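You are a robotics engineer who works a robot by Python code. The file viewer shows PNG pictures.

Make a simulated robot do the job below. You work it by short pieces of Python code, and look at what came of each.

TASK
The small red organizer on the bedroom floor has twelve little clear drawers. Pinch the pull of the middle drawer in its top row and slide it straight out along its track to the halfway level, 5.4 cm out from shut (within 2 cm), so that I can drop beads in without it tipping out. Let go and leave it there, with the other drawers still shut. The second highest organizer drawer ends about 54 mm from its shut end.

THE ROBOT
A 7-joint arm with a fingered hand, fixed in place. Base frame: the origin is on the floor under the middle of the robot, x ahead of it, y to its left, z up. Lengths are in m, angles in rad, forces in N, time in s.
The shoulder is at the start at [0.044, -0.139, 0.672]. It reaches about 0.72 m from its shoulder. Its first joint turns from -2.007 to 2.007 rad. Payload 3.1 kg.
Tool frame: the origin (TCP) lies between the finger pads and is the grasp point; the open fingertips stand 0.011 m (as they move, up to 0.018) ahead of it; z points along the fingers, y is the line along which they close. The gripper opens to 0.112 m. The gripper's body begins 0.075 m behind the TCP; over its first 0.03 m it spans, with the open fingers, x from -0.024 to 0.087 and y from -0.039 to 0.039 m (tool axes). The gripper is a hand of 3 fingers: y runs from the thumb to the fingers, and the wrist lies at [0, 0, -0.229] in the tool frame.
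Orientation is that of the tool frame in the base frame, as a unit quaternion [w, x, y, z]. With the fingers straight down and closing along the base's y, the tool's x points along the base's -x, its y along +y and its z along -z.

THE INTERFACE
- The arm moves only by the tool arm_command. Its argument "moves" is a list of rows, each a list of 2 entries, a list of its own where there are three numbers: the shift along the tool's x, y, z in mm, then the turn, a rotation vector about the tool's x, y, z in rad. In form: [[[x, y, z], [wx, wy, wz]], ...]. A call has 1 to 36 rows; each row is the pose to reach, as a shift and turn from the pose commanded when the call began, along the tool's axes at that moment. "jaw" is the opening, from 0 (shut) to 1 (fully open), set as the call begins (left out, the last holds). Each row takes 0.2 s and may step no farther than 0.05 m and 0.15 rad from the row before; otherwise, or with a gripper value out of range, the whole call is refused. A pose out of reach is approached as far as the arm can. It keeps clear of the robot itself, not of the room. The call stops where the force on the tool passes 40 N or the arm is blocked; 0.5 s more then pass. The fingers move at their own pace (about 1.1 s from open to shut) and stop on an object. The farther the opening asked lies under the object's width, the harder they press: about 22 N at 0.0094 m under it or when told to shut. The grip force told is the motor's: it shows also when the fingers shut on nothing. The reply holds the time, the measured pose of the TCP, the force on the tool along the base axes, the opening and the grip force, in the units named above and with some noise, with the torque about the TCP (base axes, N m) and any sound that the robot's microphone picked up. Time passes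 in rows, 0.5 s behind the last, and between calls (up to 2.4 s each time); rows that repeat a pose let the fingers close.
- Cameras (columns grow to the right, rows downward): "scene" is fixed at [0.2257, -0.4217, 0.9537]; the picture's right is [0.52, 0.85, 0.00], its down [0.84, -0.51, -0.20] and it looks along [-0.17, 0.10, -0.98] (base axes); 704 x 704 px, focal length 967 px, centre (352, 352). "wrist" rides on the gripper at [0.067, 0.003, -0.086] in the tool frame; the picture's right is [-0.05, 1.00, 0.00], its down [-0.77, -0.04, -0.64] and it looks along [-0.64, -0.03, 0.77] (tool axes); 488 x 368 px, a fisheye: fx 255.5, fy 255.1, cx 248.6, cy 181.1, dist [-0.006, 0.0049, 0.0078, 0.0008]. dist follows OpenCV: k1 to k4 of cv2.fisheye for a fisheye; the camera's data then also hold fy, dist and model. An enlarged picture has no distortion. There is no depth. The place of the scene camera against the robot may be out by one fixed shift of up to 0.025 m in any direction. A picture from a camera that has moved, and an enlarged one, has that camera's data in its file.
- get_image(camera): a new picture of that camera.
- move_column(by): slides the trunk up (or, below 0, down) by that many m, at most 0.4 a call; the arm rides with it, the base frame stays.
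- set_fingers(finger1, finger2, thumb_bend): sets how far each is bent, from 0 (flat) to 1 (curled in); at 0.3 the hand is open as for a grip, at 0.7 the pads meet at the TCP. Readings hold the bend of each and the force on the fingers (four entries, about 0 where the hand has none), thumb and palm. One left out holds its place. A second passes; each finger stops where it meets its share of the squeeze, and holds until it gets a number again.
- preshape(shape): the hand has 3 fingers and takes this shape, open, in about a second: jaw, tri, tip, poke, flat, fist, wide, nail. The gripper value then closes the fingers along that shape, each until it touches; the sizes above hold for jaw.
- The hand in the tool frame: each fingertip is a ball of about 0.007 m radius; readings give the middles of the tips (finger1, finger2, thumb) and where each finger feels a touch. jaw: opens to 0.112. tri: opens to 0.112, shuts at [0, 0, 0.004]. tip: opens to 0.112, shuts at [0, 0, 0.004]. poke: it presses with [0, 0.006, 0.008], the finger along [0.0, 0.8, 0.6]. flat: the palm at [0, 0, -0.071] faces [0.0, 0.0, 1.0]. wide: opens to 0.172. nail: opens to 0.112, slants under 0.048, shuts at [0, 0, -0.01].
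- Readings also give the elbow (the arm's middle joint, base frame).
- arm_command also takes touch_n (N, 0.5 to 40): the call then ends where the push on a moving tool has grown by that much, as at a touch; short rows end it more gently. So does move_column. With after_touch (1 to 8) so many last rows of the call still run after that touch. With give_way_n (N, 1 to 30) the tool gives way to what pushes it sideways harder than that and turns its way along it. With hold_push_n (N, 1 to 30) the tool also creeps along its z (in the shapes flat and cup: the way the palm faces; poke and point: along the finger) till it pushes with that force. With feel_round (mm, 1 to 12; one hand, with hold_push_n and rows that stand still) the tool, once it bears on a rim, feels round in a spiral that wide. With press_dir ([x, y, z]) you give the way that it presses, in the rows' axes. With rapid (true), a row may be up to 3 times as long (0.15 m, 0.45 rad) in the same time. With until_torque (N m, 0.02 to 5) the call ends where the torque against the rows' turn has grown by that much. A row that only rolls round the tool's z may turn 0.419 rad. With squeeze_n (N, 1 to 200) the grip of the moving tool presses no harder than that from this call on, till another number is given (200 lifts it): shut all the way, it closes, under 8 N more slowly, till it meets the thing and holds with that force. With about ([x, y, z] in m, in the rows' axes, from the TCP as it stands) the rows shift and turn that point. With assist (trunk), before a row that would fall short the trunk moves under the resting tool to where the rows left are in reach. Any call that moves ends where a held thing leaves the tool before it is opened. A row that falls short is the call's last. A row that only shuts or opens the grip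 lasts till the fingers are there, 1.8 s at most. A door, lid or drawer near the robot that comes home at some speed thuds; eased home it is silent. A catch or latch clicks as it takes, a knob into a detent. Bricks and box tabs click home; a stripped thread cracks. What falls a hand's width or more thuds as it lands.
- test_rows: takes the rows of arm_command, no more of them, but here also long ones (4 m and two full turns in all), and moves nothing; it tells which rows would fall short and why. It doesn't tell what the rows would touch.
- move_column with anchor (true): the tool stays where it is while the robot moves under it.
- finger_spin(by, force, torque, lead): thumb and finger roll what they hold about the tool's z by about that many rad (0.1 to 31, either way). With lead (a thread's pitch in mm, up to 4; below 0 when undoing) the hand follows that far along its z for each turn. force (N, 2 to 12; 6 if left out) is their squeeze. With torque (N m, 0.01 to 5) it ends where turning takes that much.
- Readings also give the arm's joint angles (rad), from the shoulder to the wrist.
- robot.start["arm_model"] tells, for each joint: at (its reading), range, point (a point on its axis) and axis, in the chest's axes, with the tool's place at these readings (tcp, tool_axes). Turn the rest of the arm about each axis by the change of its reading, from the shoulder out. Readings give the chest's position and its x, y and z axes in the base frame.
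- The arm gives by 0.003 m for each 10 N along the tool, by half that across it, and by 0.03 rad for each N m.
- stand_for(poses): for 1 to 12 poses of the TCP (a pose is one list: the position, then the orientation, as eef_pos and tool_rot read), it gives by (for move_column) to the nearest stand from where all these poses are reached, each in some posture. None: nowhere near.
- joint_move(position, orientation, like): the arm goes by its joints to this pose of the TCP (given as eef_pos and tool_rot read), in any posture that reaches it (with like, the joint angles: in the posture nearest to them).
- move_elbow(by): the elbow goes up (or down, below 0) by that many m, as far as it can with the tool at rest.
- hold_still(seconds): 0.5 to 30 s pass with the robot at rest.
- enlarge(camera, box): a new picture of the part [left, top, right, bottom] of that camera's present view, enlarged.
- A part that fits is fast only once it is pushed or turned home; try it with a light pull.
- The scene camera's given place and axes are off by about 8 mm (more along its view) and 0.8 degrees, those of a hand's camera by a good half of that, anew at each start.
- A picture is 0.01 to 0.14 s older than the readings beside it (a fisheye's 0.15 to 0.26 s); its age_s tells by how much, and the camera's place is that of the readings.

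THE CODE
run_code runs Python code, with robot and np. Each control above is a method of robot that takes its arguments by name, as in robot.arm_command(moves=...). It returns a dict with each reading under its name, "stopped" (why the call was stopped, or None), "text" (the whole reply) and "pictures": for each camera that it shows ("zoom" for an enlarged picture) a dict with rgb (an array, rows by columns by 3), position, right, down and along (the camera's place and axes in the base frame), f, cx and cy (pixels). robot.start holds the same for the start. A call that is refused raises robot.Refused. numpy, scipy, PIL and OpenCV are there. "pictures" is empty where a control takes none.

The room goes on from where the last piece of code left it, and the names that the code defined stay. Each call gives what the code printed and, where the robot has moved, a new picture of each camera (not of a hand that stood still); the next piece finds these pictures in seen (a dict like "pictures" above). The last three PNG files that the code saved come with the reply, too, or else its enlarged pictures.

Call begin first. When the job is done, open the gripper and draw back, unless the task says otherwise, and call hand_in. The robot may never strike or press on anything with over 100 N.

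Request:
begin()

```text
The code runs in /workdir/runs/start0.
time: 0.0
eef_pos: [-0.0623, -0.3472, 0.3641]
tool_rot: [0.0, 0.0, 1.0, 0.001]
ft_force: [0.0, -0.3, 0.2]
moment: [-0.02, 0.0, 0.02]
grip_width: 0.1121
grasp_force: 0.0
shape: jaw
bend: [0.3, 0.3, 0.3]
finger forces: [0.1, 0.1, 0.1, 0.1, 0.1, 0.0]
fingertips: [[0.0099, 0.0619, 0.0051], [-0.0098, 0.0614, 0.0048], [-0.0003, -0.0628, 0.0044]]
joint angles: [1.681, 0.367, 0.862, 2.279, 1.138, 0.0, 1.527]
elbow: [-0.0462, -0.3159, 0.8209]
trunk travel left (down, up): [-0.269, 0.721]
chest position: [-0.0002, -0.0009, 0.691]
chest axes: [[1.0, 0.0, 0.0016], [0.0, 1.0, 0.0015], [-0.0016, -0.0015, 1.0]]
at 0 s; pictures: scene, wrist
```

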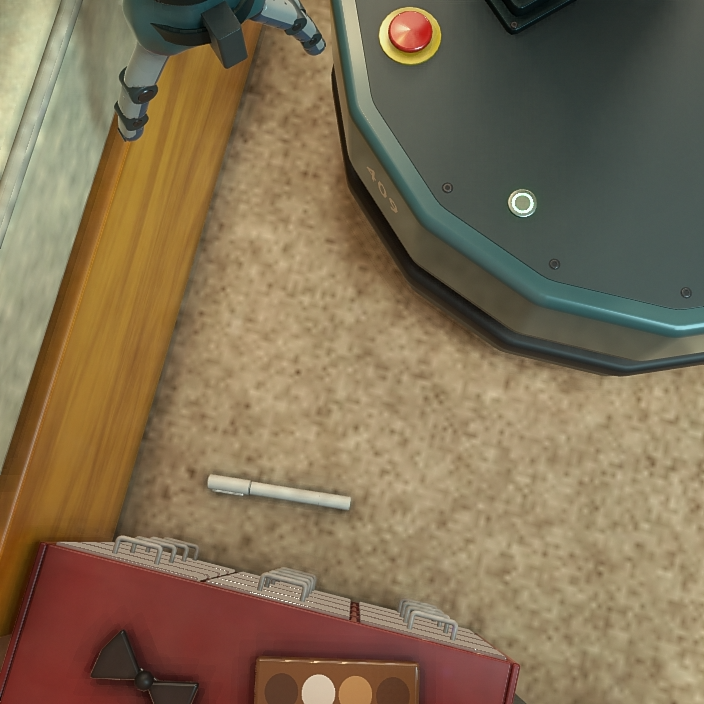

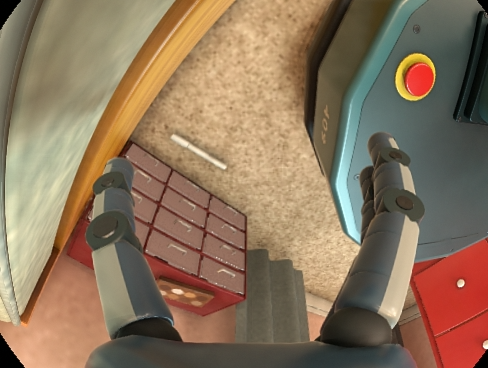

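```python
import json
s=robot.start
for k,v in s.items():
    if k not in('pictures','text'): print(k,v)
for c,p in s['pictures'].items():
    print(c,{k:(v if k!='rgb' else v.shape) for k,v in p.items()})
r=robot.enlarge(camera='scene',box=[0,480,300,704])
r=robot.enlarge(camera='scene',box=[230,520,530,704])
r=robot.enlarge(camera='wrist',box=[60,120,280,330])
```

```text
stopped None
time 0.0
eef_pos [-0.0623, -0.3472, 0.3641]
tool_rot [0.0, 0.0, 1.0, 0.001]
ft_force [0.0, -0.3, 0.2]
moment [-0.02, 0.0, 0.02]
grip_width 0.1121
grasp_force 0.0
shape jaw
bend [0.3, 0.3, 0.3]
finger forces [0.1, 0.1, 0.1, 0.1, 0.1, 0.0]
fingertips [[0.0099, 0.0619, 0.0051], [-0.0098, 0.0614, 0.0048], [-0.0003, -0.0628, 0.0044]]
joint angles [1.681, 0.367, 0.862, 2.279, 1.138, 0.0, 1.527]
elbow [-0.0462, -0.3159, 0.8209]
trunk travel left (down, up) [-0.269, 0.721]
chest position [-0.0002, -0.0009, 0.691]
chest axes [[1.0, 0.0, 0.0016], [0.0, 1.0, 0.0015], [-0.0016, -0.0015, 1.0]]
arm_model {'at': [1.68093, 0.36617, 0.86219, 2.27957, 1.13761, -0.0007, 1.52769], 'range': [[-1.95477, 1.95477], [-2.35619, 2.35619], [-0.31416, 2.70526], [0.03491, 2.56563], [-2.86234, 2.86234], [-2.00713, 2.00713], [-3.00197, 3.00197]], 'point': [[0.0609, 0.0009, -0.1], [0.0457, -0.1382, -0.0198], [0.0457, -0.1381, 0.0002], [-0.0461, -0.3162, 0.1285], [-0.0615, -0.346, 0.0559], [-0.0617, -0.3462, -0.0986], [-0.0619, -0.3463, -0.1686]], 'axis': [[-0.0016, -0.0015, -1.0], [-0.0016, -0.0015, -1.0], [0.8887, -0.4585, -0.0007], [0.8887, -0.4585, -0.0007], [-0.0015, -0.0013, -1.0], [-0.043, -0.9991, 0.0014], [-0.0022, -0.0013, -1.0]], 'slides': [False, False, False, False, False, False, False], 'tcp': [-0.0622, -0.3465, -0.3273], 'tool_axes': [[-1.0, -0.0001, 0.0022], [-0.0001, 1.0, -0.0013], [-0.0022, -0.0013, -1.0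]]}
scene {'position': array([ 0.2257, -0.4217,  0.9537]), 'right': array([0.5227, 0.8525, 0.    ]), 'down': array([ 0.8359, -0.5125, -0.1964]), 'along': array([-0.1674,  0.1026, -0.9805]), 'f': 967.1, 'cx': 352.0, 'cy': 352.0, 'age_s': 0.062, 'rgb': (704, 704, 3)}
wrist {'position': array([-0.1297, -0.3448,  0.4504]), 'right': array([4.660e-02, 9.989e-01, 6.000e-04]), 'down': array([ 0.7693, -0.0363,  0.6379]), 'along': array([ 0.6371, -0.0293, -0.7702]), 'f': 255.5, 'cx': 248.6, 'cy': 181.1, 'fy': 255.1, 'dist': array([-0.006 ,  0.0049,  0.0078,  0.0008]), 'model': 'fisheye', 'age_s': 0.232, 'rgb': (368, 488, 3)}
at 0 s; pictures: 002_zoom.png, 003_zoom.png, 004_zoom.png
```

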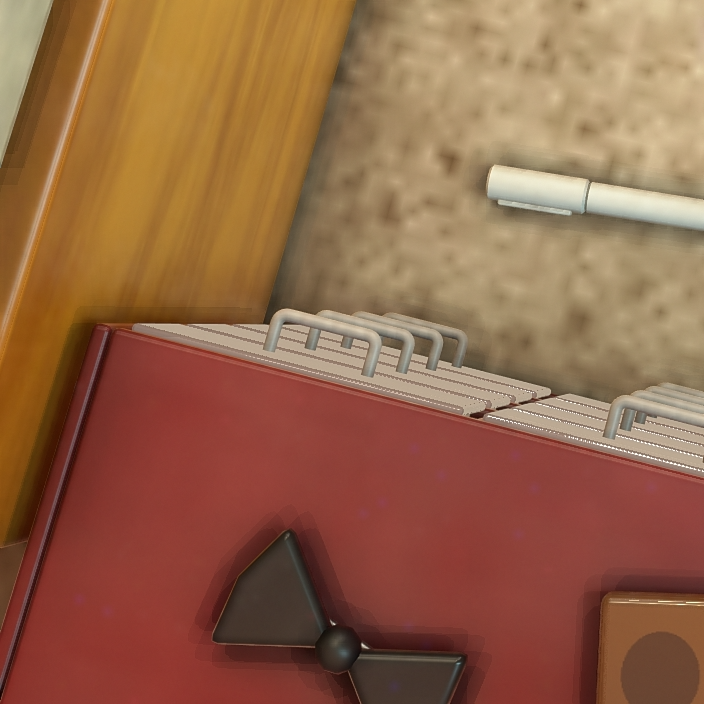

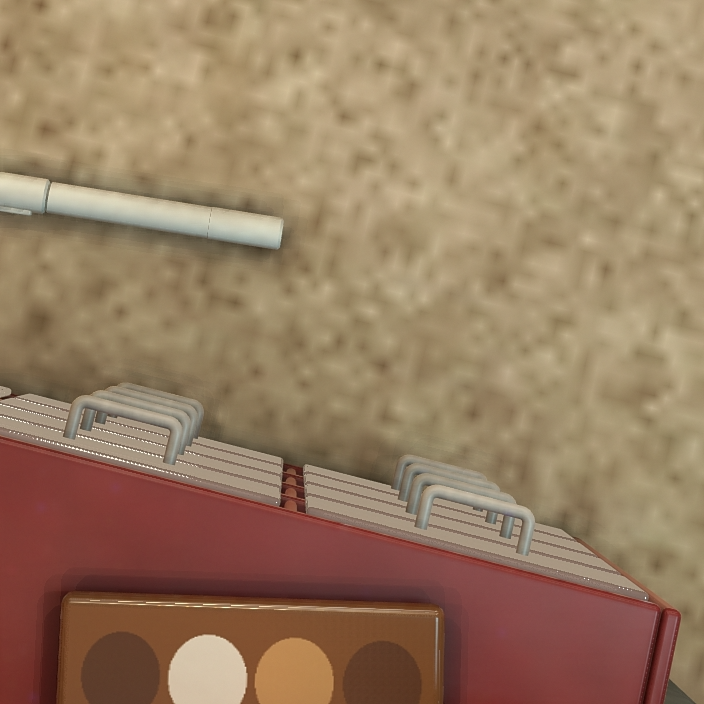

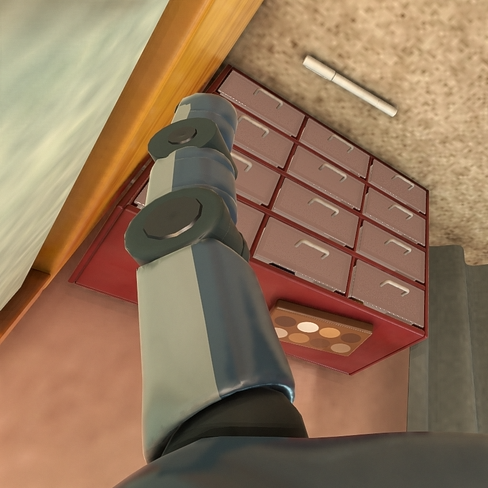

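```python
import cv2
from PIL import Image
from scipy.spatial.transform import Rotation as Rot
np.set_printoptions(precision=4,suppress=True)
def ray(p,u,v):
    fy=p.get('fy',p['f'])
    x=(u-p['cx'])/p['f']; y=(v-p['cy'])/fy
    if p.get('model')=='fisheye':
        td=np.hypot(x,y); th=td; k=p['dist']
        for i in range(20):
            th=td/(1+k[0]*th**2+k[1]*th**4+k[2]*th**6+k[3]*th**8)
        d=np.array([np.sin(th)*x/td,np.sin(th)*y/td,np.cos(th)])
    else: d=np.array([x,y,1.])
    w=d[0]*np.array(p['right'])+d[1]*np.array(p['down'])+d[2]*np.array(p['along'])
    return np.array(p['position']),w/np.linalg.norm(w)
def proj(p,X):
    d=np.array(X)-p['position']; x,y,z=d@p['right'],d@p['down'],d@p['along']
    fy=p.get('fy',p['f'])
    if p.get('model')=='fisheye':
        r=np.hypot(x,y); th=np.arctan2(r,z); k=p['dist']
        td=th*(1+k[0]*th**2+k[1]*th**4+k[2]*th**6+k[3]*th**8)
        return np.array([p['cx']+p['f']*td*x/r,p['cy']+fy*td*y/r])
    return np.array([p['cx']+p['f']*x/z,p['cy']+fy*y/z])
def tri(rays):
    A=np.zeros((3,3));b=np.zeros(3)
    for o,d in rays:
        M=np.eye(3)-np.outer(d,d);A+=M;b+=M@o
    X=np.linalg.solve(A,b)
    return X,[np.linalg.norm(np.cross(X-o,d)) for o,d in rays]
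def atz(r,z):
    o,d=r; return o+d*(z-o[2])/d[2]
S=s['pictures']['scene'];W=s['pictures']['wrist']
zw=r['pictures']['zoom']
print({k:v for k,v in zw.items() if k!='rgb'})
print('mid pull',tri([ray(S,283,577),ray(zw,313,245)]))
print('right pull',tri([ray(S,434,613),ray(zw,396,286)]))
print('top right front corner',tri([ray(S,517,663),ray(zw,425,335)]))
print('pen end',tri([ray(S,350,503),ray(zw,395,112)]))
print('pen cap',tri([ray(S,208,482),ray(zw,304,60)]))
print('palette',tri([ray(S,319,692),ray(zw,308,327)]))
for z in (0.2,0.25,0.3):
    print(z,atz(ray(S,517,663),z),atz(ray(S,42,543),z))
print('bed', atz(ray(S,118,535),0),atz(ray(S,262,30),0))
```

```text
{'position': array([-0.1297, -0.3448,  0.4504]), 'right': array([0.0466, 0.9989, 0.0006]), 'down': array([ 0.7693, -0.0363,  0.6379]), 'along': array([ 0.6371, -0.0293, -0.7702]), 'f': 404.2, 'cx': 431.2, 'cy': 134.4, 'age_s': 0.232}
mid pull (array([ 0.2175, -0.4804,  0.2027]), [np.float64(0.0021591581394201386), np.float64(0.0021591581394199014)])
right pull (array([ 0.2992, -0.4002,  0.204 ]), [np.float64(0.00505497948896118), np.float64(0.005054979488961275)])
top right front corner (array([ 0.3564, -0.3695,  0.2346]), [np.float64(0.005195091242878044), np.float64(0.005195091242877926)])
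pen end (array([ 0.1899, -0.4051,  0.0151]), [np.float64(0.0028179835329219904), np.float64(0.002817983532922017)])
pen cap (array([ 0.1027, -0.5079,  0.0212]), [np.float64(0.00017258832591877067), np.float64(0.0001725883259188832)])
palette (array([ 0.2982, -0.4949,  0.2488]), [np.float64(0.001624227735837281), np.float64(0.0016242277358373238)])
0.2 [ 0.3633 -0.3616  0.2   ] [ 0.1001 -0.6227  0.2   ]
0.25 [ 0.3542 -0.3656  0.25  ] [ 0.1084 -0.6094  0.25  ]
0.3 [ 0.3451 -0.3696  0.3   ] [ 0.1168 -0.5961  0.3   ]
bed [ 0.0985 -0.6097  0.    ] [-0.2895 -0.2196  0.    ]
at 0 s; pictures: none, as the robot has not moved
```

```python
print('estop',tri([ray(S,410,31),ray(W,419,79)]))
for zz in (0.2,0.25):
  print(zz,[atz(ray(S,*q),zz).round(3) for q in [(333,20),(352,120),(418,220),(545,305),(690,333)]])
r=robot.enlarge(camera='scene',box=[225,520,345,640]); Z0=r['pictures']['zoom']
print({k:v for k,v in Z0.items() if k!='rgb'})
r=robot.enlarge(camera='scene',box=[170,480,390,700]); Z1=r['pictures']['zoom']
print({k:v for k,v in Z1.items() if k!='rgb'})
```

```text
estop (array([-0.0823, -0.1851,  0.2566]), [np.float64(0.010731256809979698), np.float64(0.010731256809979654)])
0.2 [array([-0.158, -0.206,  0.2  ]), array([-0.071, -0.24 ,  0.2  ]), array([ 0.031, -0.239,  0.2  ]), array([ 0.145, -0.191,  0.2  ]), array([ 0.225, -0.105,  0.2  ])]
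0.25 [array([-0.132, -0.22 ,  0.25 ]), array([-0.052, -0.252,  0.25 ]), array([ 0.044, -0.251,  0.25 ]), array([ 0.151, -0.206,  0.25 ]), array([ 0.225, -0.126,  0.25 ])]
{'position': array([ 0.2257, -0.4217,  0.9537]), 'right': array([0.5227, 0.8525, 0.    ]), 'down': array([ 0.8359, -0.5125, -0.1964]), 'along': array([-0.1674,  0.1026, -0.9805]), 'f': 5673.7, 'cx': 745.1, 'cy': -985.6, 'age_s': 0.062}
{'position': array([ 0.2257, -0.4217,  0.9537]), 'right': array([0.5227, 0.8525, 0.    ]), 'down': array([ 0.8359, -0.5125, -0.1964]), 'along': array([-0.1674,  0.1026, -0.9805]), 'f': 3094.8, 'cx': 582.4, 'cy': -409.6, 'age_s': 0.062}
at 0 s; pictures: 005_zoom.png, 006_zoom.png
```

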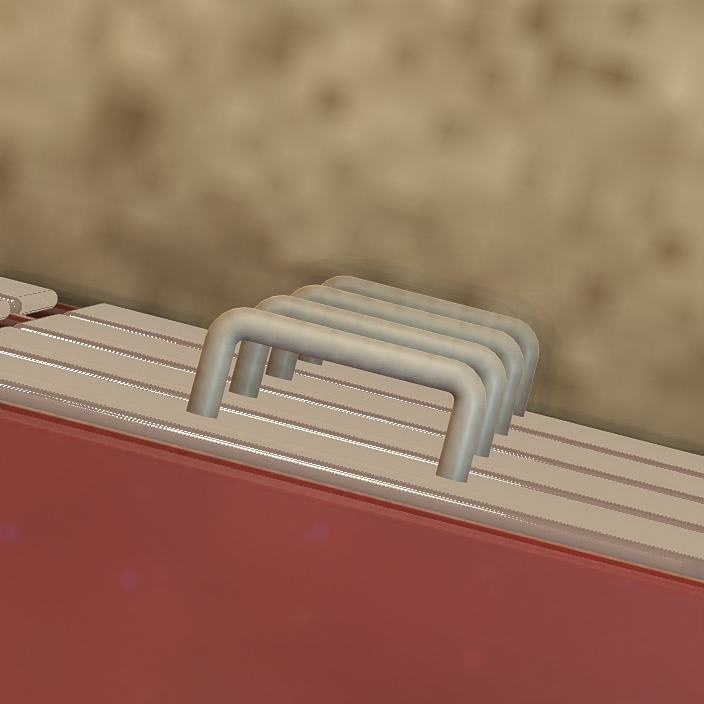

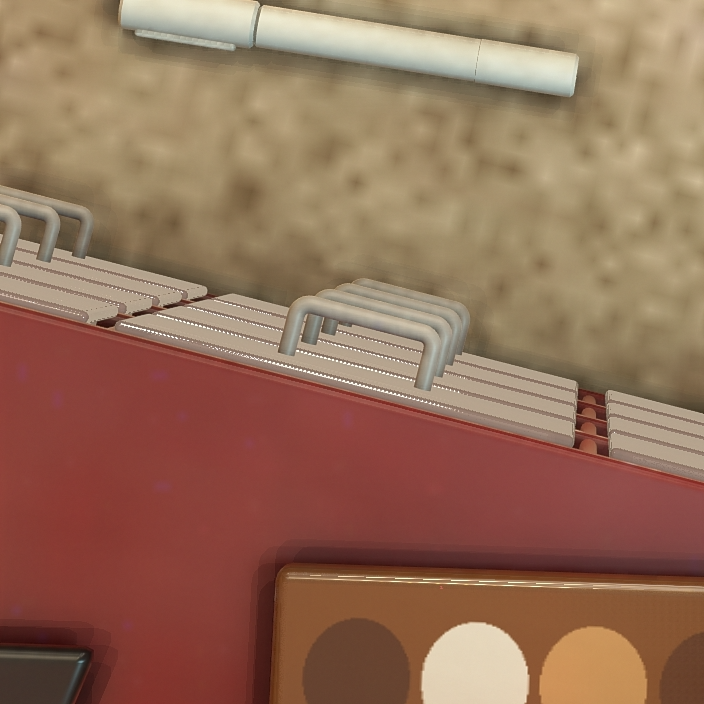

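```python
def q2R(q): return Rot.from_quat([q[1],q[2],q[3],q[0]]).as_matrix()
def R2q(R):
    q=Rot.from_matrix(R).as_quat(); return [float(q[3]),float(q[0]),float(q[1]),float(q[2])]
cur={'p':np.array(s['eef_pos']),'R':q2R(s['tool_rot'])}
def upd(r):
    cur['p']=np.array(r['eef_pos']);cur['R']=q2R(r['tool_rot']);cur['r']=r
def show(r):
    for k in ('stopped','time','eef_pos','tool_rot','ft_force','moment','grip_width','grasp_force','finger forces','fingertips','joint angles','elbow','trunk travel left (down, up)'):
        if k in r: print(k,r[k])
def rows_to(p,R,step=0.03,rstep=0.1,nmin=1):
    dp=cur['R'].T@(np.array(p)-cur['p']); w=Rot.from_matrix(cur['R'].T@R).as_rotvec()
    n=int(max(nmin,np.ceil(np.linalg.norm(dp)/step),np.ceil(np.linalg.norm(w)/rstep)))
    return [[(dp*1000*i/n).tolist(),(w*i/n).tolist()] for i in range(1,n+1)]
def go(p,R,step=0.03,rstep=0.1,**kw):
    r=robot.arm_command(moves=rows_to(p,R,step,rstep),**kw); upd(r); return r
a=atz(ray(S,517,663),0.235); b=atz(ray(S,42,543),0.235)
t=(a-b)/np.linalg.norm(a-b); n=np.array([-t[1],t[0],0]); Zv=np.array([0,0,1.])
print(t,n,np.linalg.norm(a-b))
P=np.array([0.2175,-0.480,0.203])
Rdown=np.column_stack([n,np.cross(-Zv,n),-Zv])
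def Rg(alpha,sign):
    z=-n*np.cos(alpha)-Zv*np.sin(alpha); x=sign*t; y=np.cross(z,x)
    return np.column_stack([x,y,z])
for al in (20,30,40):
  for sg in (1,-1):
    Rr=Rg(np.radians(al),sg)
    print(al,sg,robot.stand_for(poses=[list(P+n*d)+R2q(Rr) for d in (0,0.054,0.09)])['text'])
pv=P+n*0.09+Zv*0.13
print(robot.test_rows(moves=rows_to(pv,Rdown))['text'])
```

```text
[0.7099 0.7043 0.    ] [-0.7043  0.7099  0.    ] 0.3535844631332703
20 1 by: None
20 -1 by: None
30 1 by: -0.1
30 -1 by: -0.1
40 1 by: 0.0
40 -1 by: 0.0
would fall short: row 6, 7, 8 (row 6: joint 5 at its end (1 is at the shoulder); short by 0.02 m and 0.07 rad; another posture of the arm reaches the last pose; with assist the robot looks for a place from which the rows are in reach)
fingertips at the last pose, as now bent (base frame): [[0.19, -0.365, 0.328], [0.205, -0.379, 0.328], [0.109, -0.46, 0.329]]
at 0 s; pictures: scene, wrist
```

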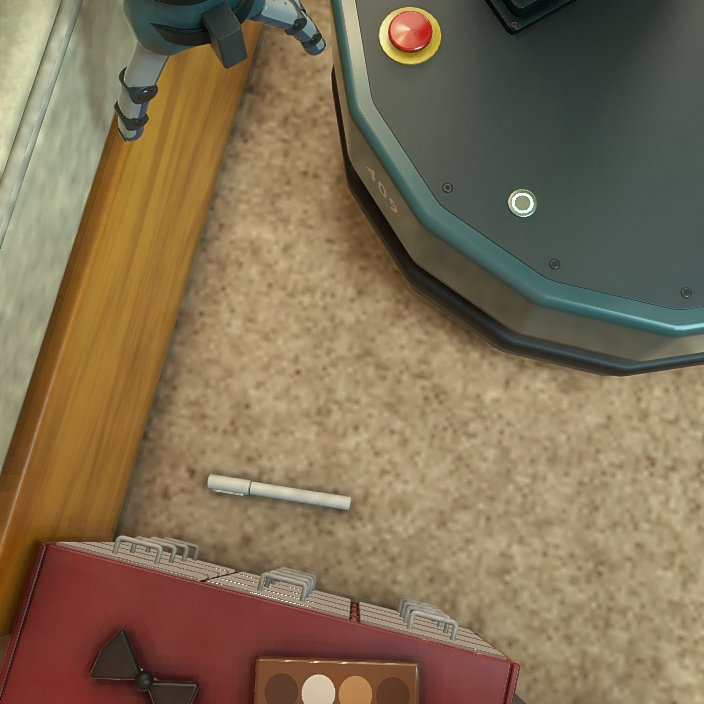

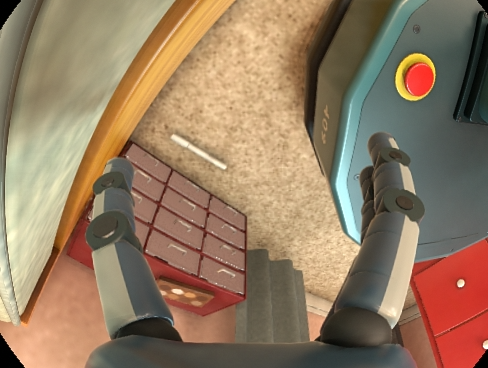

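```python
from scipy.optimize import least_squares
AM=s['arm_model']; q0=np.array(AM['at']); lim=np.array(AM['range'])
CH=np.array(s['chest position']); CA=np.array(s['chest axes']).T
def fk(q,dz=0):
    R=np.eye(3);T=np.zeros(3);pts=[]
    for i in range(7):
        pt=np.array(AM['point'][i]);ax=np.array(AM['axis'][i]);ax=ax/np.linalg.norm(ax)
        pts.append(R@pt+T)
        Ri=Rot.from_rotvec(ax*(q[i]-q0[i])).as_matrix()
        T=T+R@(pt-Ri@pt);R=R@Ri
    p=R@np.array(AM['tcp'])+T; Rt=R@np.array(AM['tool_axes']).T
    off=CH+np.array([0,0,dz])
    return CA@p+off,CA@Rt,np.array([CA@x+off for x in pts])
print(fk(q0))
def ik(p,R,qi,dz=0,w=0.003):
    def f(q):
        a,b,_=fk(q,dz); return np.r_[a-p,0.3*Rot.from_matrix(b.T@R).as_rotvec(),w*(q-qi)]
    o=least_squares(f,np.clip(qi,lim[:,0]+.06,lim[:,1]-.06),bounds=(lim[:,0]+.05,lim[:,1]-.05))
    return o.x,np.linalg.norm(o.fun[:6])
rng=np.random.default_rng(0)
for al in (30,35,40):
 for sg in (1,-1):
  for dz in (0,-0.1):
    Rr=Rg(np.radians(al),sg); out=[]
    for qi in (np.array([1.2,0,1.2,1.5,0,1,0]),np.array([1.2,0,1.2,1.5,0,-1,0]),np.array([1.2,0,1.2,1.5,2.5,1,0]),np.array([1.2,0,1.2,1.5,-2.5,1,0]),q0):
        q,e=ik(P,Rr,qi,dz)
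        if e<0.002: print(al,sg,dz,q.round(2),'elbow',fk(q,dz)[2][3].round(2),'wrist',fk(q,dz)[2][5].round(2))
```

```text
(array([-0.0619, -0.3469,  0.3631]), array([[-1.    , -0.0001, -0.0006],
       [-0.0001,  1.    ,  0.0002],
       [ 0.0006,  0.0002, -1.    ]]), array([[ 0.0609,  0.0001,  0.5911],
       [ 0.0455, -0.1391,  0.6711],
       [ 0.0455, -0.139 ,  0.6911],
       [-0.0465, -0.3173,  0.819 ],
       [-0.0618, -0.347 ,  0.7463],
       [-0.0617, -0.347 ,  0.5918],
       [-0.0618, -0.3469,  0.5218]]))
30 1 0 [ 1.54 -0.03  2.08  1.16 -0.68 -1.12 -0.07] elbow [ 0.08 -0.33  0.55] wrist [ 0.08 -0.34  0.32]
30 1 0 [ 1.55 -0.05  2.08  1.16 -0.68 -1.12 -0.07] elbow [ 0.08 -0.33  0.55] wrist [ 0.08 -0.34  0.32]
30 1 0 [ 1.07  0.73  2.09  1.04 -1.01 -1.04  0.01] elbow [ 0.09 -0.3   0.54] wrist [ 0.08 -0.34  0.32]
30 1 -0.1 [ 1.44  0.14  1.63  1.8  -0.7  -1.26 -0.21] elbow [ 0.08 -0.37  0.54] wrist [ 0.08 -0.34  0.32]
30 1 -0.1 [ 1.54 -0.04  1.63  1.81 -0.64 -1.28 -0.2 ] elbow [ 0.08 -0.37  0.54] wrist [ 0.08 -0.34  0.32]
30 1 -0.1 [ 0.91  0.95  1.62  1.65 -1.01 -1.11 -0.12] elbow [ 0.08 -0.33  0.55] wrist [ 0.08 -0.34  0.32]
30 1 -0.1 [1.2  0.53 1.62 1.76 2.29 1.2  2.93] elbow [ 0.07 -0.36  0.55] wrist [ 0.08 -0.34  0.32]
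30 -1 0 [1.08 0.72 2.09 1.04 2.13 1.04 0.01] elbow [ 0.09 -0.31  0.54] wrist [ 0.08 -0.34  0.32]
30 -1 0 [ 1.46  0.1   2.08  1.16  2.4   1.12 -0.08] elbow [ 0.08 -0.33  0.55] wrist [ 0.08 -0.34  0.32]
30 -1 0 [ 1.14  0.62  2.09  1.08  2.18  1.06 -0.02] elbow [ 0.08 -0.31  0.55] wrist [ 0.08 -0.34  0.32]
30 -1 -0.1 [ 0.99  0.84  1.62  1.69  2.17  1.13 -0.15] elbow [ 0.08 -0.34  0.55] wrist [ 0.08 -0.34  0.32]
30 -1 -0.1 [ 1.45  0.12  1.63  1.8  -0.69 -1.26  2.93] elbow [ 0.08 -0.37  0.54] wrist [ 0.08 -0.34  0.32]
30 -1 -0.1 [ 1.43  0.15  1.63  1.8   2.44  1.26 -0.21] elbow [ 0.08 -0.37  0.54] wrist [ 0.08 -0.34  0.32]
30 -1 -0.1 [ 1.02  0.81  1.62  1.7   2.18  1.14 -0.16] elbow [ 0.08 -0.35  0.55] wrist [ 0.08 -0.34  0.32]
35 1 0 [ 1.51 -0.02  1.99  1.26 -0.66 -1.05 -0.09] elbow [ 0.09 -0.34  0.56] wrist [ 0.09 -0.35  0.33]
35 1 0 [ 1.53 -0.05  1.99  1.26 -0.65 -1.05 -0.08] elbow [ 0.08 -0.34  0.56] wrist [ 0.09 -0.35  0.33]
35 1 0 [ 1.01  0.77  2.01  1.13 -1.   -0.96  0.01] elbow [ 0.09 -0.31  0.56] wrist [ 0.09 -0.35  0.33]
35 1 -0.1 [ 1.43  0.11  1.55  1.86 -0.66 -1.16 -0.2 ] elbow [ 0.09 -0.37  0.56] wrist [ 0.09 -0.35  0.33]
35 1 -0.1 [ 1.52 -0.03  1.55  1.86 -0.61 -1.17 -0.19] elbow [ 0.09 -0.37  0.56] wrist [ 0.09 -0.35  0.33]
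35 1 -0.1 [ 0.87  0.97  1.55  1.69 -1.   -1.01 -0.09] elbow [ 0.09 -0.33  0.56] wrist [ 0.09 -0.35  0.33]
35 1 -0.1 [1.18 0.51 1.55 1.81 2.33 1.1  2.95] elbow [ 0.08 -0.36  0.56] wrist [ 0.09 -0.35  0.33]
35 -1 0 [ 1.02  0.75  2.01  1.14  2.15  0.96 -0.  ] elbow [ 0.09 -0.31  0.56] wrist [ 0.09 -0.35  0.33]
35 -1 0 [ 1.44  0.11  1.99  1.26  2.44  1.04 -0.09] elbow [ 0.09 -0.34  0.56] wrist [ 0.09 -0.35  0.33]
35 -1 0 [ 1.09  0.66  2.    1.17  2.2   0.98 -0.03] elbow [ 0.09 -0.32  0.56] wrist [ 0.09 -0.35  0.33]
35 -1 -0.1 [ 0.95  0.87  1.54  1.72  2.19  1.03 -0.13] elbow [ 0.09 -0.34  0.56] wrist [ 0.09 -0.35  0.33]
35 -1 -0.1 [ 1.43  0.12  1.55  1.86 -0.66 -1.16  2.94] elbow [ 0.09 -0.37  0.56] wrist [ 0.09 -0.35  0.33]
35 -1 -0.1 [ 1.41  0.14  1.55  1.86  2.47  1.16 -0.2 ] elbow [ 0.09 -0.37  0.56] wrist [ 0.09 -0.35  0.33]
35 -1 -0.1 [ 0.98  0.82  1.54  1.74  2.21  1.04 -0.14] elbow [ 0.09 -0.35  0.56] wrist [ 0.09 -0.35  0.33]
40 1 0 [ 1.49 -0.01  1.92  1.34 -0.63 -0.96 -0.09] elbow [ 0.09 -0.35  0.58] wrist [ 0.09 -0.36  0.35]
40 1 0 [ 1.5  -0.04  1.92  1.34 -0.62 -0.96 -0.09] elbow [ 0.09 -0.35  0.58] wrist [ 0.09 -0.36  0.35]
40 1 0 [ 0.96  0.81  1.93  1.19 -0.99 -0.86  0.02] elbow [ 0.1  -0.32  0.58] wrist [ 0.09 -0.36  0.35]
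40 1 -0.1 [ 1.43  0.08  1.48  1.89 -0.62 -1.06 -0.18] elbow [ 0.1  -0.38  0.58] wrist [ 0.09 -0.36  0.35]
40 1 -0.1 [ 1.5  -0.03  1.48  1.89 -0.58 -1.06 -0.17] elbow [ 0.1  -0.38  0.58] wrist [ 0.09 -0.36  0.35]
40 1 -0.1 [ 0.83  0.98  1.48  1.71 -0.99 -0.9  -0.05] elbow [ 0.1  -0.33  0.58] wrist [ 0.09 -0.36  0.35]
40 1 -0.1 [1.28 0.32 1.48 1.88 2.44 1.03 2.95] elbow [ 0.09 -0.37  0.58] wrist [ 0.09 -0.35  0.35]
40 -1 0 [0.97 0.79 1.93 1.2  2.16 0.87 0.01] elbow [ 0.1  -0.32  0.58] wrist [ 0.09 -0.36  0.35]
40 -1 0 [0.84 0.97 1.95 1.11 2.06 0.83 0.1 ] elbow [ 0.11 -0.3   0.57] wrist [ 0.09 -0.36  0.35]
40 -1 0 [ 1.41  0.11  1.92  1.34  2.47  0.96 -0.09] elbow [ 0.09 -0.35  0.58] wrist [ 0.09 -0.36  0.35]
40 -1 0 [ 1.04  0.69  1.93  1.24  2.21  0.88 -0.02] elbow [ 0.1  -0.33  0.58] wrist [ 0.09 -0.36  0.35]
40 -1 -0.1 [ 0.89  0.9   1.48  1.74  2.19  0.92 -0.08] elbow [ 0.1  -0.34  0.58] wrist [ 0.09 -0.36  0.35]
40 -1 -0.1 [0.7  1.14 1.49 1.63 2.07 0.86 0.02] elbow [ 0.1  -0.32  0.58] wrist [ 0.09 -0.36  0.35]
40 -1 -0.1 [ 1.39  0.14  1.48  1.89  2.5   1.05 -0.18] elbow [ 0.09 -0.38  0.58] wrist [ 0.09 -0.36  0.35]
40 -1 -0.1 [ 0.93  0.84  1.48  1.76  2.22  0.93 -0.1 ] elbow [ 0.1  -0.35  0.58] wrist [ 0.09 -0.36  0.35]
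at 0 s; pictures: none, as the robot has not moved
```

```python
for al in (15,20,25):
    Rr=Rg(np.radians(al),-1)
    print(al,robot.stand_for(poses=[list(P+n*d)+R2q(Rr) for d in (0,0.054,0.07)])['text'])
pv=P+n*0.07+Zv*0.16
Rv=Rg(np.radians(40),-1)
print(robot.test_rows(moves=rows_to(pv,Rv))['text'])
q,e=ik(pv,Rv,np.array([1.45,0.15,1.3,2.0,2.4,1.1,-0.1]));print(q,e)
for a_ in np.linspace(0,1,9):
    p_,R_,pts=fk(q0+(q-q0)*a_); print(round(a_,2),'tcp t,n,z',np.array([p_@t,p_@n,p_[2]]),'cam',(lambda c:np.array([c@t,c@n,c[2]]))(p_+R_@[0.087,0,-0.086]))
```

```text
15 by: None
20 by: -0.1
25 by: -0.1
every row is in reach
fingertips at the last pose, as now bent (base frame): [[0.135, -0.412, 0.312], [0.149, -0.398, 0.312], [0.198, -0.461, 0.409]]
[ 1.5173  0.1945  1.2664  2.3161  2.4192  1.1768 -0.3772] 2.9126955454164946e-05
0.0 tcp t,n,z [-0.2883 -0.2027  0.3631] cam [-0.35   -0.1415  0.4491]
0.12 tcp t,n,z [-0.2459 -0.2348  0.3546] cam [-0.3251 -0.1733  0.4246]
0.25 tcp t,n,z [-0.2109 -0.2689  0.3518] cam [-0.3019 -0.2076  0.406 ]
0.38 tcp t,n,z [-0.1848 -0.3035  0.3529] cam [-0.2828 -0.2428  0.3939]
0.5 tcp t,n,z [-0.1682 -0.3368  0.3557] cam [-0.2696 -0.2766  0.3882]
0.62 tcp t,n,z [-0.1608 -0.367   0.3588] cam [-0.263  -0.3067  0.3885]
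0.75 tcp t,n,z [-0.1619 -0.3924  0.3612] cam [-0.2625 -0.331   0.3941]
0.88 tcp t,n,z [-0.1701 -0.4117  0.3625] cam [-0.266  -0.3481  0.4042]
1.0 tcp t,n,z [-0.1837 -0.424   0.363 ] cam [-0.2707 -0.3581  0.4183]
at 0 s; pictures: scene, wrist
```

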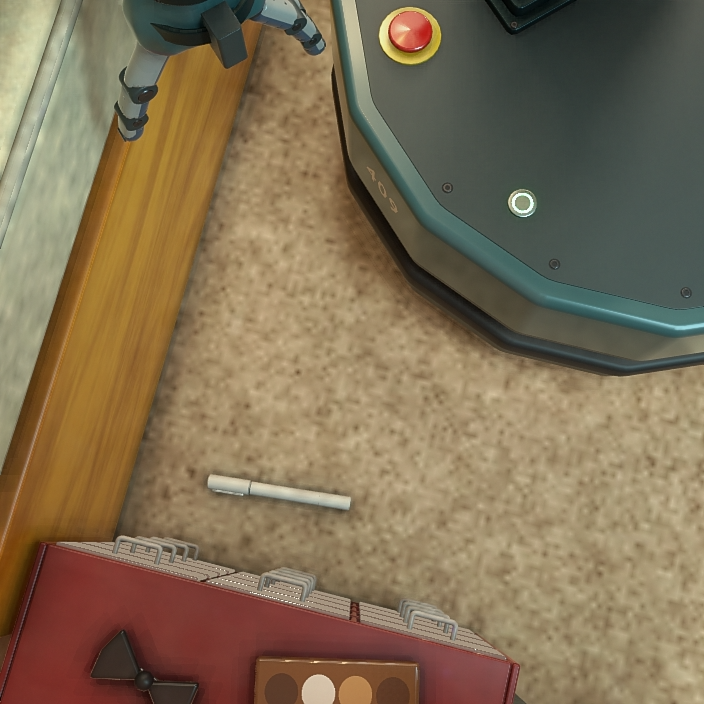

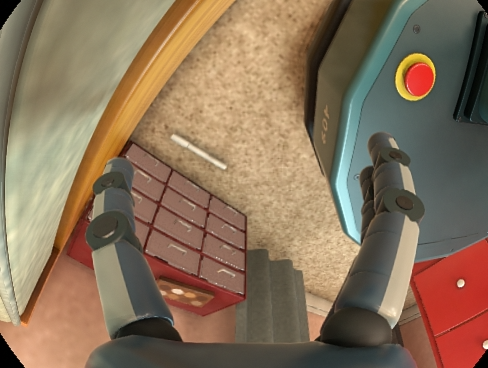

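```python
r=go(pv,Rv,step=0.02,rstep=0.07,jaw=0.35);show(r)
print(pv,R2q(Rv))
```

```text
stopped None
time 4.0
eef_pos [0.168, -0.4304, 0.3623]
tool_rot [0.161, -0.346, 0.838, -0.39]
ft_force [0.1, -0.7, 0.5]
moment [-0.02, -0.02, 0.0]
grip_width 0.0389
grasp_force 0.1
finger forces [0.0, 0.0, 0.0, 0.0, 0.1, 0.0]
fingertips [[0.0103, 0.0257, 0.0047], [-0.0094, 0.0261, 0.0048], [-0.0003, -0.0277, 0.0039]]
joint angles [0.166, 1.901, 1.302, 1.602, 1.656, 0.826, 0.312]
elbow [0.0837, -0.2323, 0.7225]
trunk travel left (down, up) [-0.269, 0.721]
[ 0.1682 -0.4303  0.363 ] [0.16095194260390486, -0.34516255478353125, 0.8380075271849146, -0.3907693275178589]
at 4 s; pictures: scene, wrist
```

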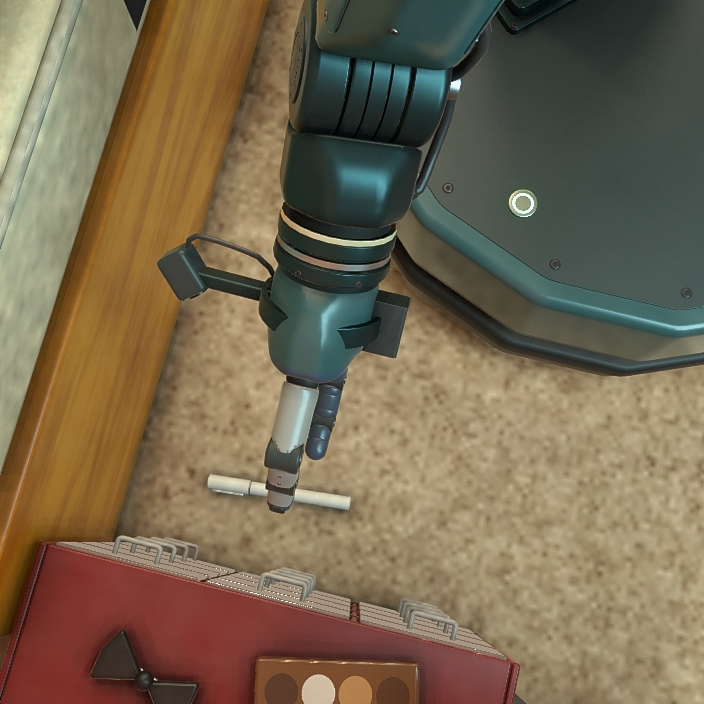

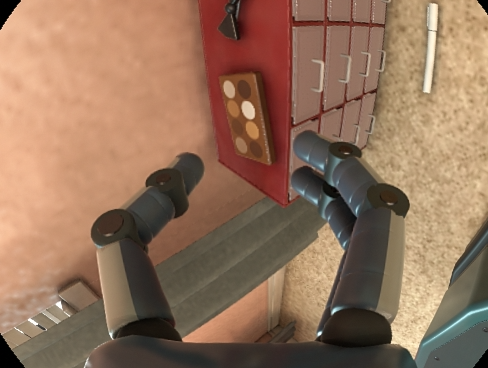

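```python
def tips():
    return [cur['p']+cur['R']@np.array(f) for f in cur['r']['fingertips']]
for c in ('scene','wrist'): print(c,[proj(seen[c],x).round(1) for x in tips()],proj(seen[c],P))
W1=robot.enlarge(camera='wrist',box=[270,20,390,140])['pictures']['zoom']
print({k:v for k,v in W1.items() if k!='rgb'})
S1=robot.enlarge(camera='scene',box=[230,410,370,550])['pictures']['zoom']
print([proj(S1,x).round(1) for x in tips()])
```

```text
scene [array([281.8, 449.9]), array([312., 457.]), array([280. , 503.3])] [280.6205 577.3785]
wrist [array([310.4, 146.9]), array([307.2, 182.2]), array([190.1, 172.7])] [327.4944  74.4596]
{'position': array([ 0.0725, -0.4305,  0.4163]), 'right': array([-0.4199,  0.4913, -0.7631]), 'down': array([0.2199, 0.8708, 0.4397]), 'along': array([ 0.8805,  0.0169, -0.4736]), 'f': 723.8, 'cx': -52.2, 'cy': 605.6, 'age_s': 0.254}
[array([260.6, 200.4]), array([412.5, 236.1]), array([251.2, 469.3])]
at 4 s; pictures: 022_zoom.png, 023_zoom.png
```

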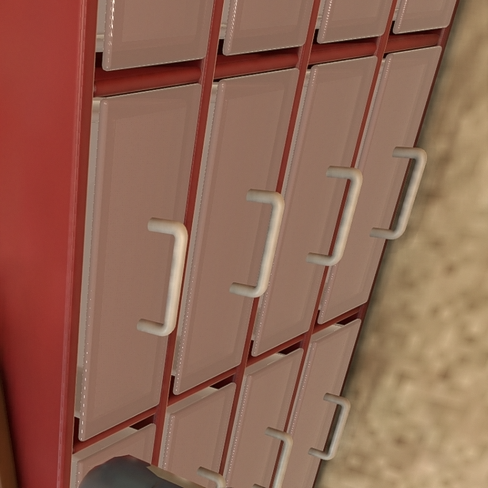

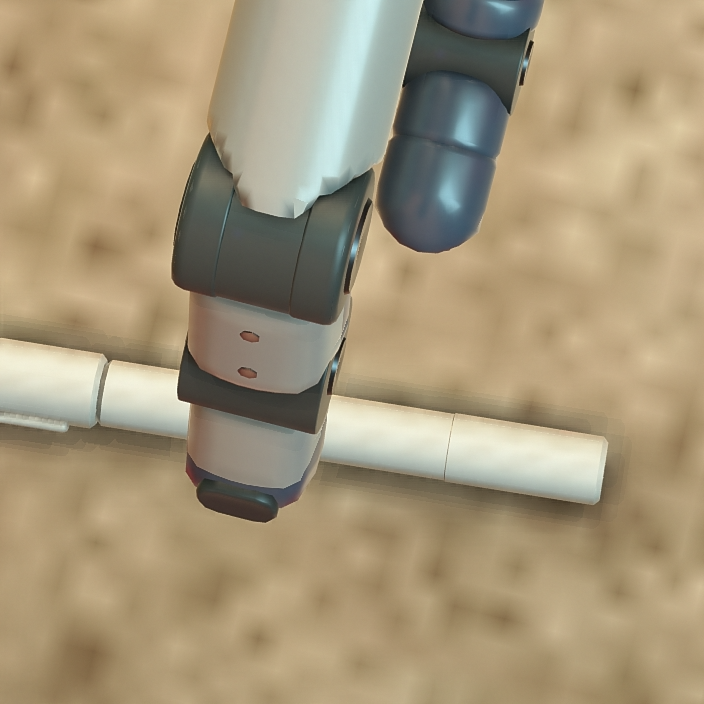

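```python
feat={'A':((203,413),(149,226)),'B':((452,479),(138,325)),'mid':((352,349),(176,280))}
for k,(a_,b_) in feat.items(): print(k,tri([ray(Z0,*a_),ray(W1,*b_)]))
r=robot.move_column(by=-0.1);upd(r);show(r)
R25=Rg(np.radians(25),-1)
p1=P+n*0.05+Zv*0.02
print(robot.test_rows(moves=rows_to(p1,R25,0.015,0.05))['text'])
```

```text
A (array([ 0.2175, -0.4979,  0.2116]), [np.float64(0.0003487735118621947), np.float64(0.00034877351186221427)])
B (array([ 0.2409, -0.4762,  0.2089]), [np.float64(0.0013109705525301406), np.float64(0.0013109705525299541)])
mid (array([ 0.2203, -0.479 ,  0.209 ]), [np.float64(0.0014855621287679518), np.float64(0.0014855621287681298)])
stopped None
time 6.2
eef_pos [0.1678, -0.4312, 0.2629]
tool_rot [0.161, -0.346, 0.839, -0.388]
ft_force [0.8, 0.4, 0.1]
moment [0.0, -0.01, -0.01]
grip_width 0.0389
grasp_force 0.0
finger forces [0.2, 0.1, 0.1, 0.1, 0.1, 0.0]
fingertips [[0.0103, 0.0257, 0.0047], [-0.0094, 0.0261, 0.0048], [-0.0003, -0.0277, 0.0039]]
joint angles [0.188, 1.881, 1.297, 1.621, 1.665, 0.827, 0.293]
elbow [0.0838, -0.2351, 0.6267]
trunk travel left (down, up) [-0.169, 0.821]
every row is in reach
fingertips at the last pose, as now bent (base frame): [[0.171, -0.446, 0.197], [0.185, -0.432, 0.197], [0.193, -0.454, 0.245]]
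at 6 s; pictures: scene, wrist
```

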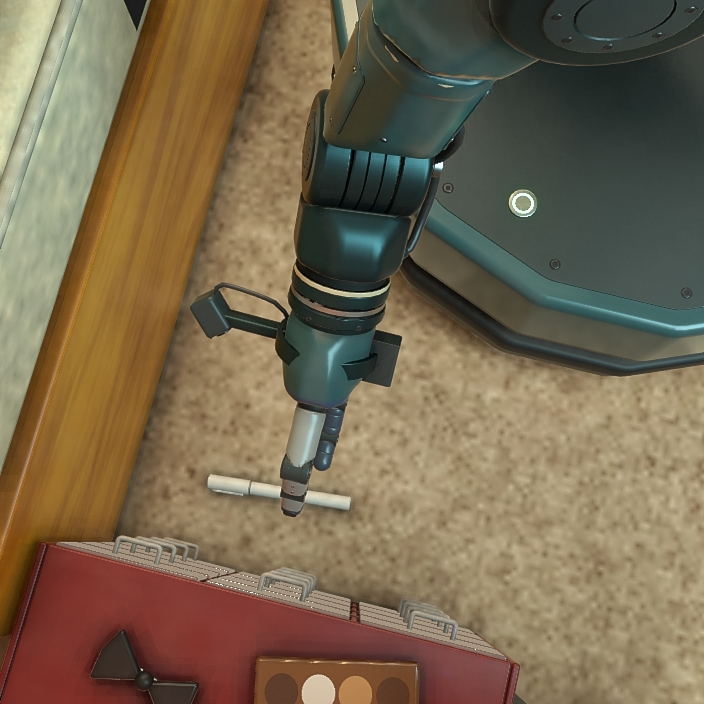

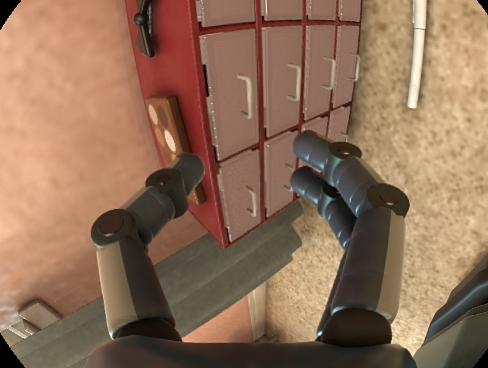

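```python
W2=robot.enlarge(camera='wrist',box=[205,55,295,145])['pictures']['zoom']
p1=P+n*0.05+Zv*0.02
r=go(p1,R25,0.01,0.04,jaw=0.2);show(r)
r=robot.hold_still(seconds=0.5);upd(r)
print(proj(W2,[0.2203,-0.479,0.209]))
w=robot.get_image(camera='wrist')['pictures']['wrist']
c=proj(w,[0.2203,-0.479,0.209]);print(c)
W3=robot.enlarge(camera='wrist',box=[int(c[0]-60),int(c[1]-45),int(c[0]+60),int(c[1]+75)])['pictures']['zoom']
S3=robot.enlarge(camera='scene',box=[225,490,365,630])['pictures']['zoom']
print([proj(S3,x).round(1) for x in tips()],[proj(W3,x).round(1) for x in tips()])
```

```text
stopped None
time 8.0
eef_pos [0.184, -0.444, 0.2226]
tool_rot [0.206, -0.32, 0.778, -0.5]
ft_force [0.3, 0.9, 0.1]
moment [0.04, -0.02, 0.01]
grip_width 0.0242
grasp_force 0.0
finger forces [0.0, 0.0, 0.1, 0.1, 0.1, 0.1]
fingertips [[0.0098, 0.0183, 0.0037], [-0.0108, 0.018, 0.0043], [-0.0002, -0.0197, 0.0029]]
joint angles [0.305, 1.819, 1.665, 1.326, 1.738, 1.114, 0.162]
elbow [0.0718, -0.2414, 0.5354]
trunk travel left (down, up) [-0.169, 0.821]
[207.2292 271.9869]
[232.6849 121.2768]
[array([315.6,  75.8]), array([445.6, 112.7]), array([340.7, 184.8])] [array([469.5, 297.4]), array([456.9, 438.6]), array([137.7, 388.1])]
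at 9 s; pictures: scene, wrist, 027_zoom.png, 031_zoom.png, 032_zoom.png
```

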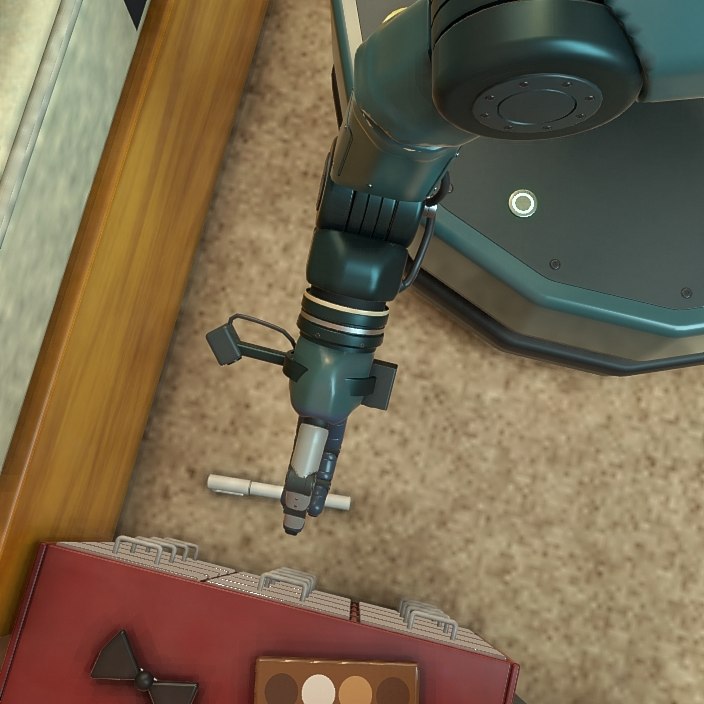

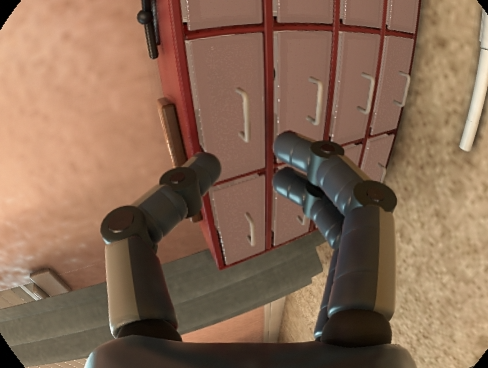

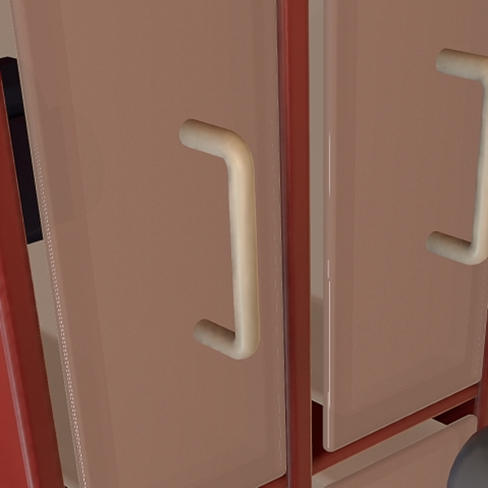

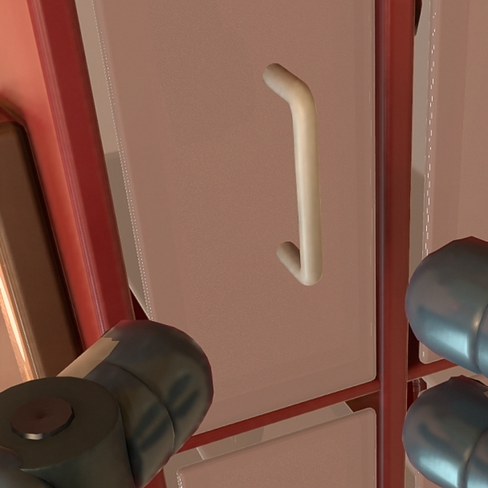

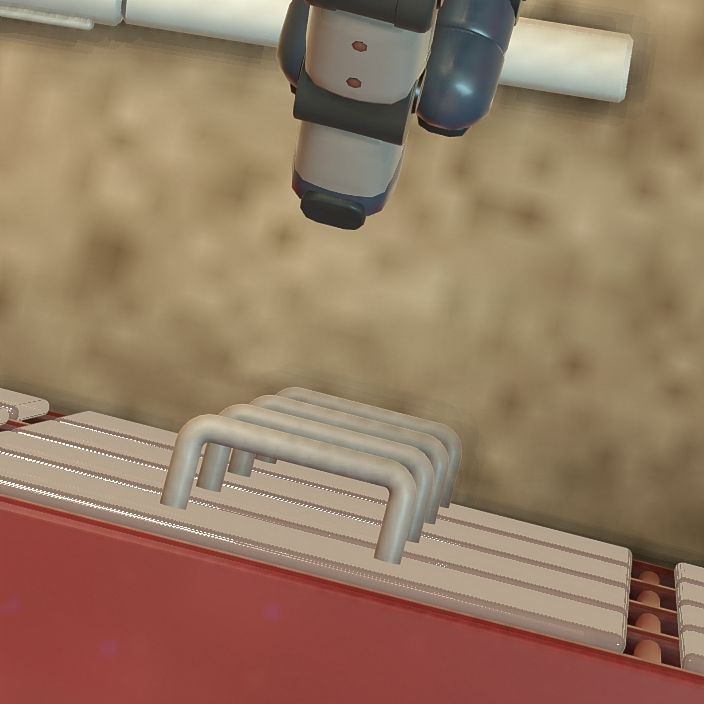

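```python
tp3=tips()
obs=[('s',Z0,'A',(203,413)),('s',Z0,'B',(452,479)),('s',Z0,'M',(352,349)),
('w',W1,'A',(150,226)),('w',W1,'B',(140,325)),('w',W1,'M',(176,281)),
('w',W2,'A',(188,133)),('w',W2,'B',(202,331)),('w',W2,'M',(243,255)),
('w',W3,'A',(273,75)),('w',W3,'B',(287,252)),('w',W3,'M',(307,190)),
('w',W3,tp3[0],(469,299)),('w',W3,tp3[1],(458,433)),('w',W3,tp3[2],(149,385)),
('s',S3,tp3[1],(459,90)),('s',S3,tp3[2],(346,168))]
def camadj(p,dr,dp):
    M=np.column_stack([p['right'],p['down'],p['along']]); M2=M@Rot.from_rotvec(dr).as_matrix()
    q=dict(p);q['right'],q['down'],q['along']=M2.T;q['position']=p['position']+M@dp;return q
def model(x):
    M=x[:3];yaw=x[3];tt=Rot.from_rotvec([0,0,yaw]).apply(t);nn=np.cross(Zv,tt)
    return {'M':M,'A':M-nn*x[4]-tt*x[5],'B':M-nn*x[4]+tt*x[5]}
def res(x):
    m=model(x);out=[]
    for c,p,k,uv in obs:
        q=camadj(p,*((x[6:9],x[9:12]) if c=='w' else (x[12:15],x[15:18])))
        X=m[k] if isinstance(k,str) else k
        d=(X-q['position'])@q['along']
        out+=list((proj(q,X)-uv)*d/p['f']/(0.0005 if isinstance(k,str) else 0.0008))
    return np.r_[out,x[6:9]/0.008,x[9:12]/0.004,x[12:15]/0.014,x[15:18]/0.012,x[3]/0.02]
o=least_squares(res,np.r_[0.22,-0.479,0.209,0,0.012,0.0168,np.zeros(12)],x_scale=0.01)
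print(o.x,o.fun.round(1)); print(np.sqrt(np.diag(np.linalg.inv(o.jac.T@o.jac))))
M=o.x[:3].copy();cal=o.x.copy()
print('t,n,z',M@t,M@n,M[2])
```

```text
[ 0.2231 -0.4806  0.1975  0.0164  0.0122  0.0164 -0.0016  0.018   0.0097
 -0.0027  0.0003 -0.0058 -0.0059 -0.0045 -0.0135  0.0001 -0.0007  0.0059] [ 0.4  0.5 -0.1 -0.6 -0.1  0.5  1.1 -1.4  0.4 -0.1 -0.1  1.1 -0.5  1.5
 -0.1  1.1 -0.   1.2 -0.3 -1.4 -0.5 -1.8  0.6 -0.2 -0.5 -0.  -0.7 -0.
  0.2  0.4 -0.8  0.3  0.4 -0.9 -0.2  2.2  1.2 -0.7  0.1 -1.4 -0.4 -0.3
 -1.   0.  -0.1  0.5  0.8]
[0.0009 0.0006 0.0007 0.0114 0.0004 0.0002 0.005  0.0053 0.0045 0.0008
 0.0007 0.0016 0.01   0.01   0.0103 0.0072 0.0073 0.0089]
t,n,z -0.18008616529496274 -0.49834132414128796 0.19750155878090475
at 9 s; pictures: none, as the robot has not moved
```

```python
def tcp_for(B,R): return B-R@np.array([0,-0.0005,0.0035])
R22=Rg(np.radians(23),-1)
p2=tcp_for(M+n*0.022,R22)
r=go(p2,R22,0.006,0.02,jaw=0.15,touch_n=3);show(r)
r=robot.hold_still(seconds=0.6);upd(r);print(p2,r['eef_pos'])
for d in (0.0,0.054,0.07,0.08):
    print(d,robot.test_rows(moves=rows_to(tcp_for(M+n*d,R22),R22,0.01))['text'].split('\n')[0])
W4=robot.enlarge(camera='wrist',box=[185,100,315,230])['pictures']['zoom']
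S4=robot.enlarge(camera='scene',box=[225,510,345,630])['pictures']['zoom']
tp4=tips()
cw=camadj(W4,cal[6:9],cal[9:12]);cs=camadj(S4,cal[12:15],cal[15:18])
print([proj(cs,x).round(1) for x in tp4],[proj(cw,x).round(1) for x in tp4],{k:proj(cw,v).round(1) for k,v in model(cal).items()})
```

```text
stopped None
time 10.4
eef_pos [0.2046, -0.4627, 0.1997]
tool_rot [0.21, -0.316, 0.773, -0.509]
ft_force [0.3, 0.5, 0.1]
moment [0.0, -0.01, 0.0]
grip_width 0.0159
grasp_force 0.1
finger forces [0.0, 0.0, 0.1, 0.1, 0.1, 0.0]
fingertips [[0.0103, 0.0155, 0.0032], [-0.0103, 0.0151, 0.0039], [-0.0008, -0.0158, 0.0039]]
joint angles [0.372, 1.672, 1.803, 1.157, 1.806, 1.119, 0.194]
elbow [0.0915, -0.2479, 0.5029]
trunk travel left (down, up) [-0.169, 0.821]
[ 0.2052 -0.4626  0.1984] [0.2045, -0.4629, 0.1993]
0.0 every row is in reach
0.054 every row is in reach
0.07 every row is in reach
0.08 every row is in reach
[array([336. , 167.3]), array([484.6, 213.6]), array([376.4, 289.7])] [array([362.8, 195.7]), array([352.1, 320.7]), array([117.9, 275.5])] {'M': array([179.5, 188.8]), 'A': array([139.3,  53.9]), 'B': array([162.3, 239. ])}
at 11 s; pictures: scene, wrist, 040_zoom.png, 041_zoom.png
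```

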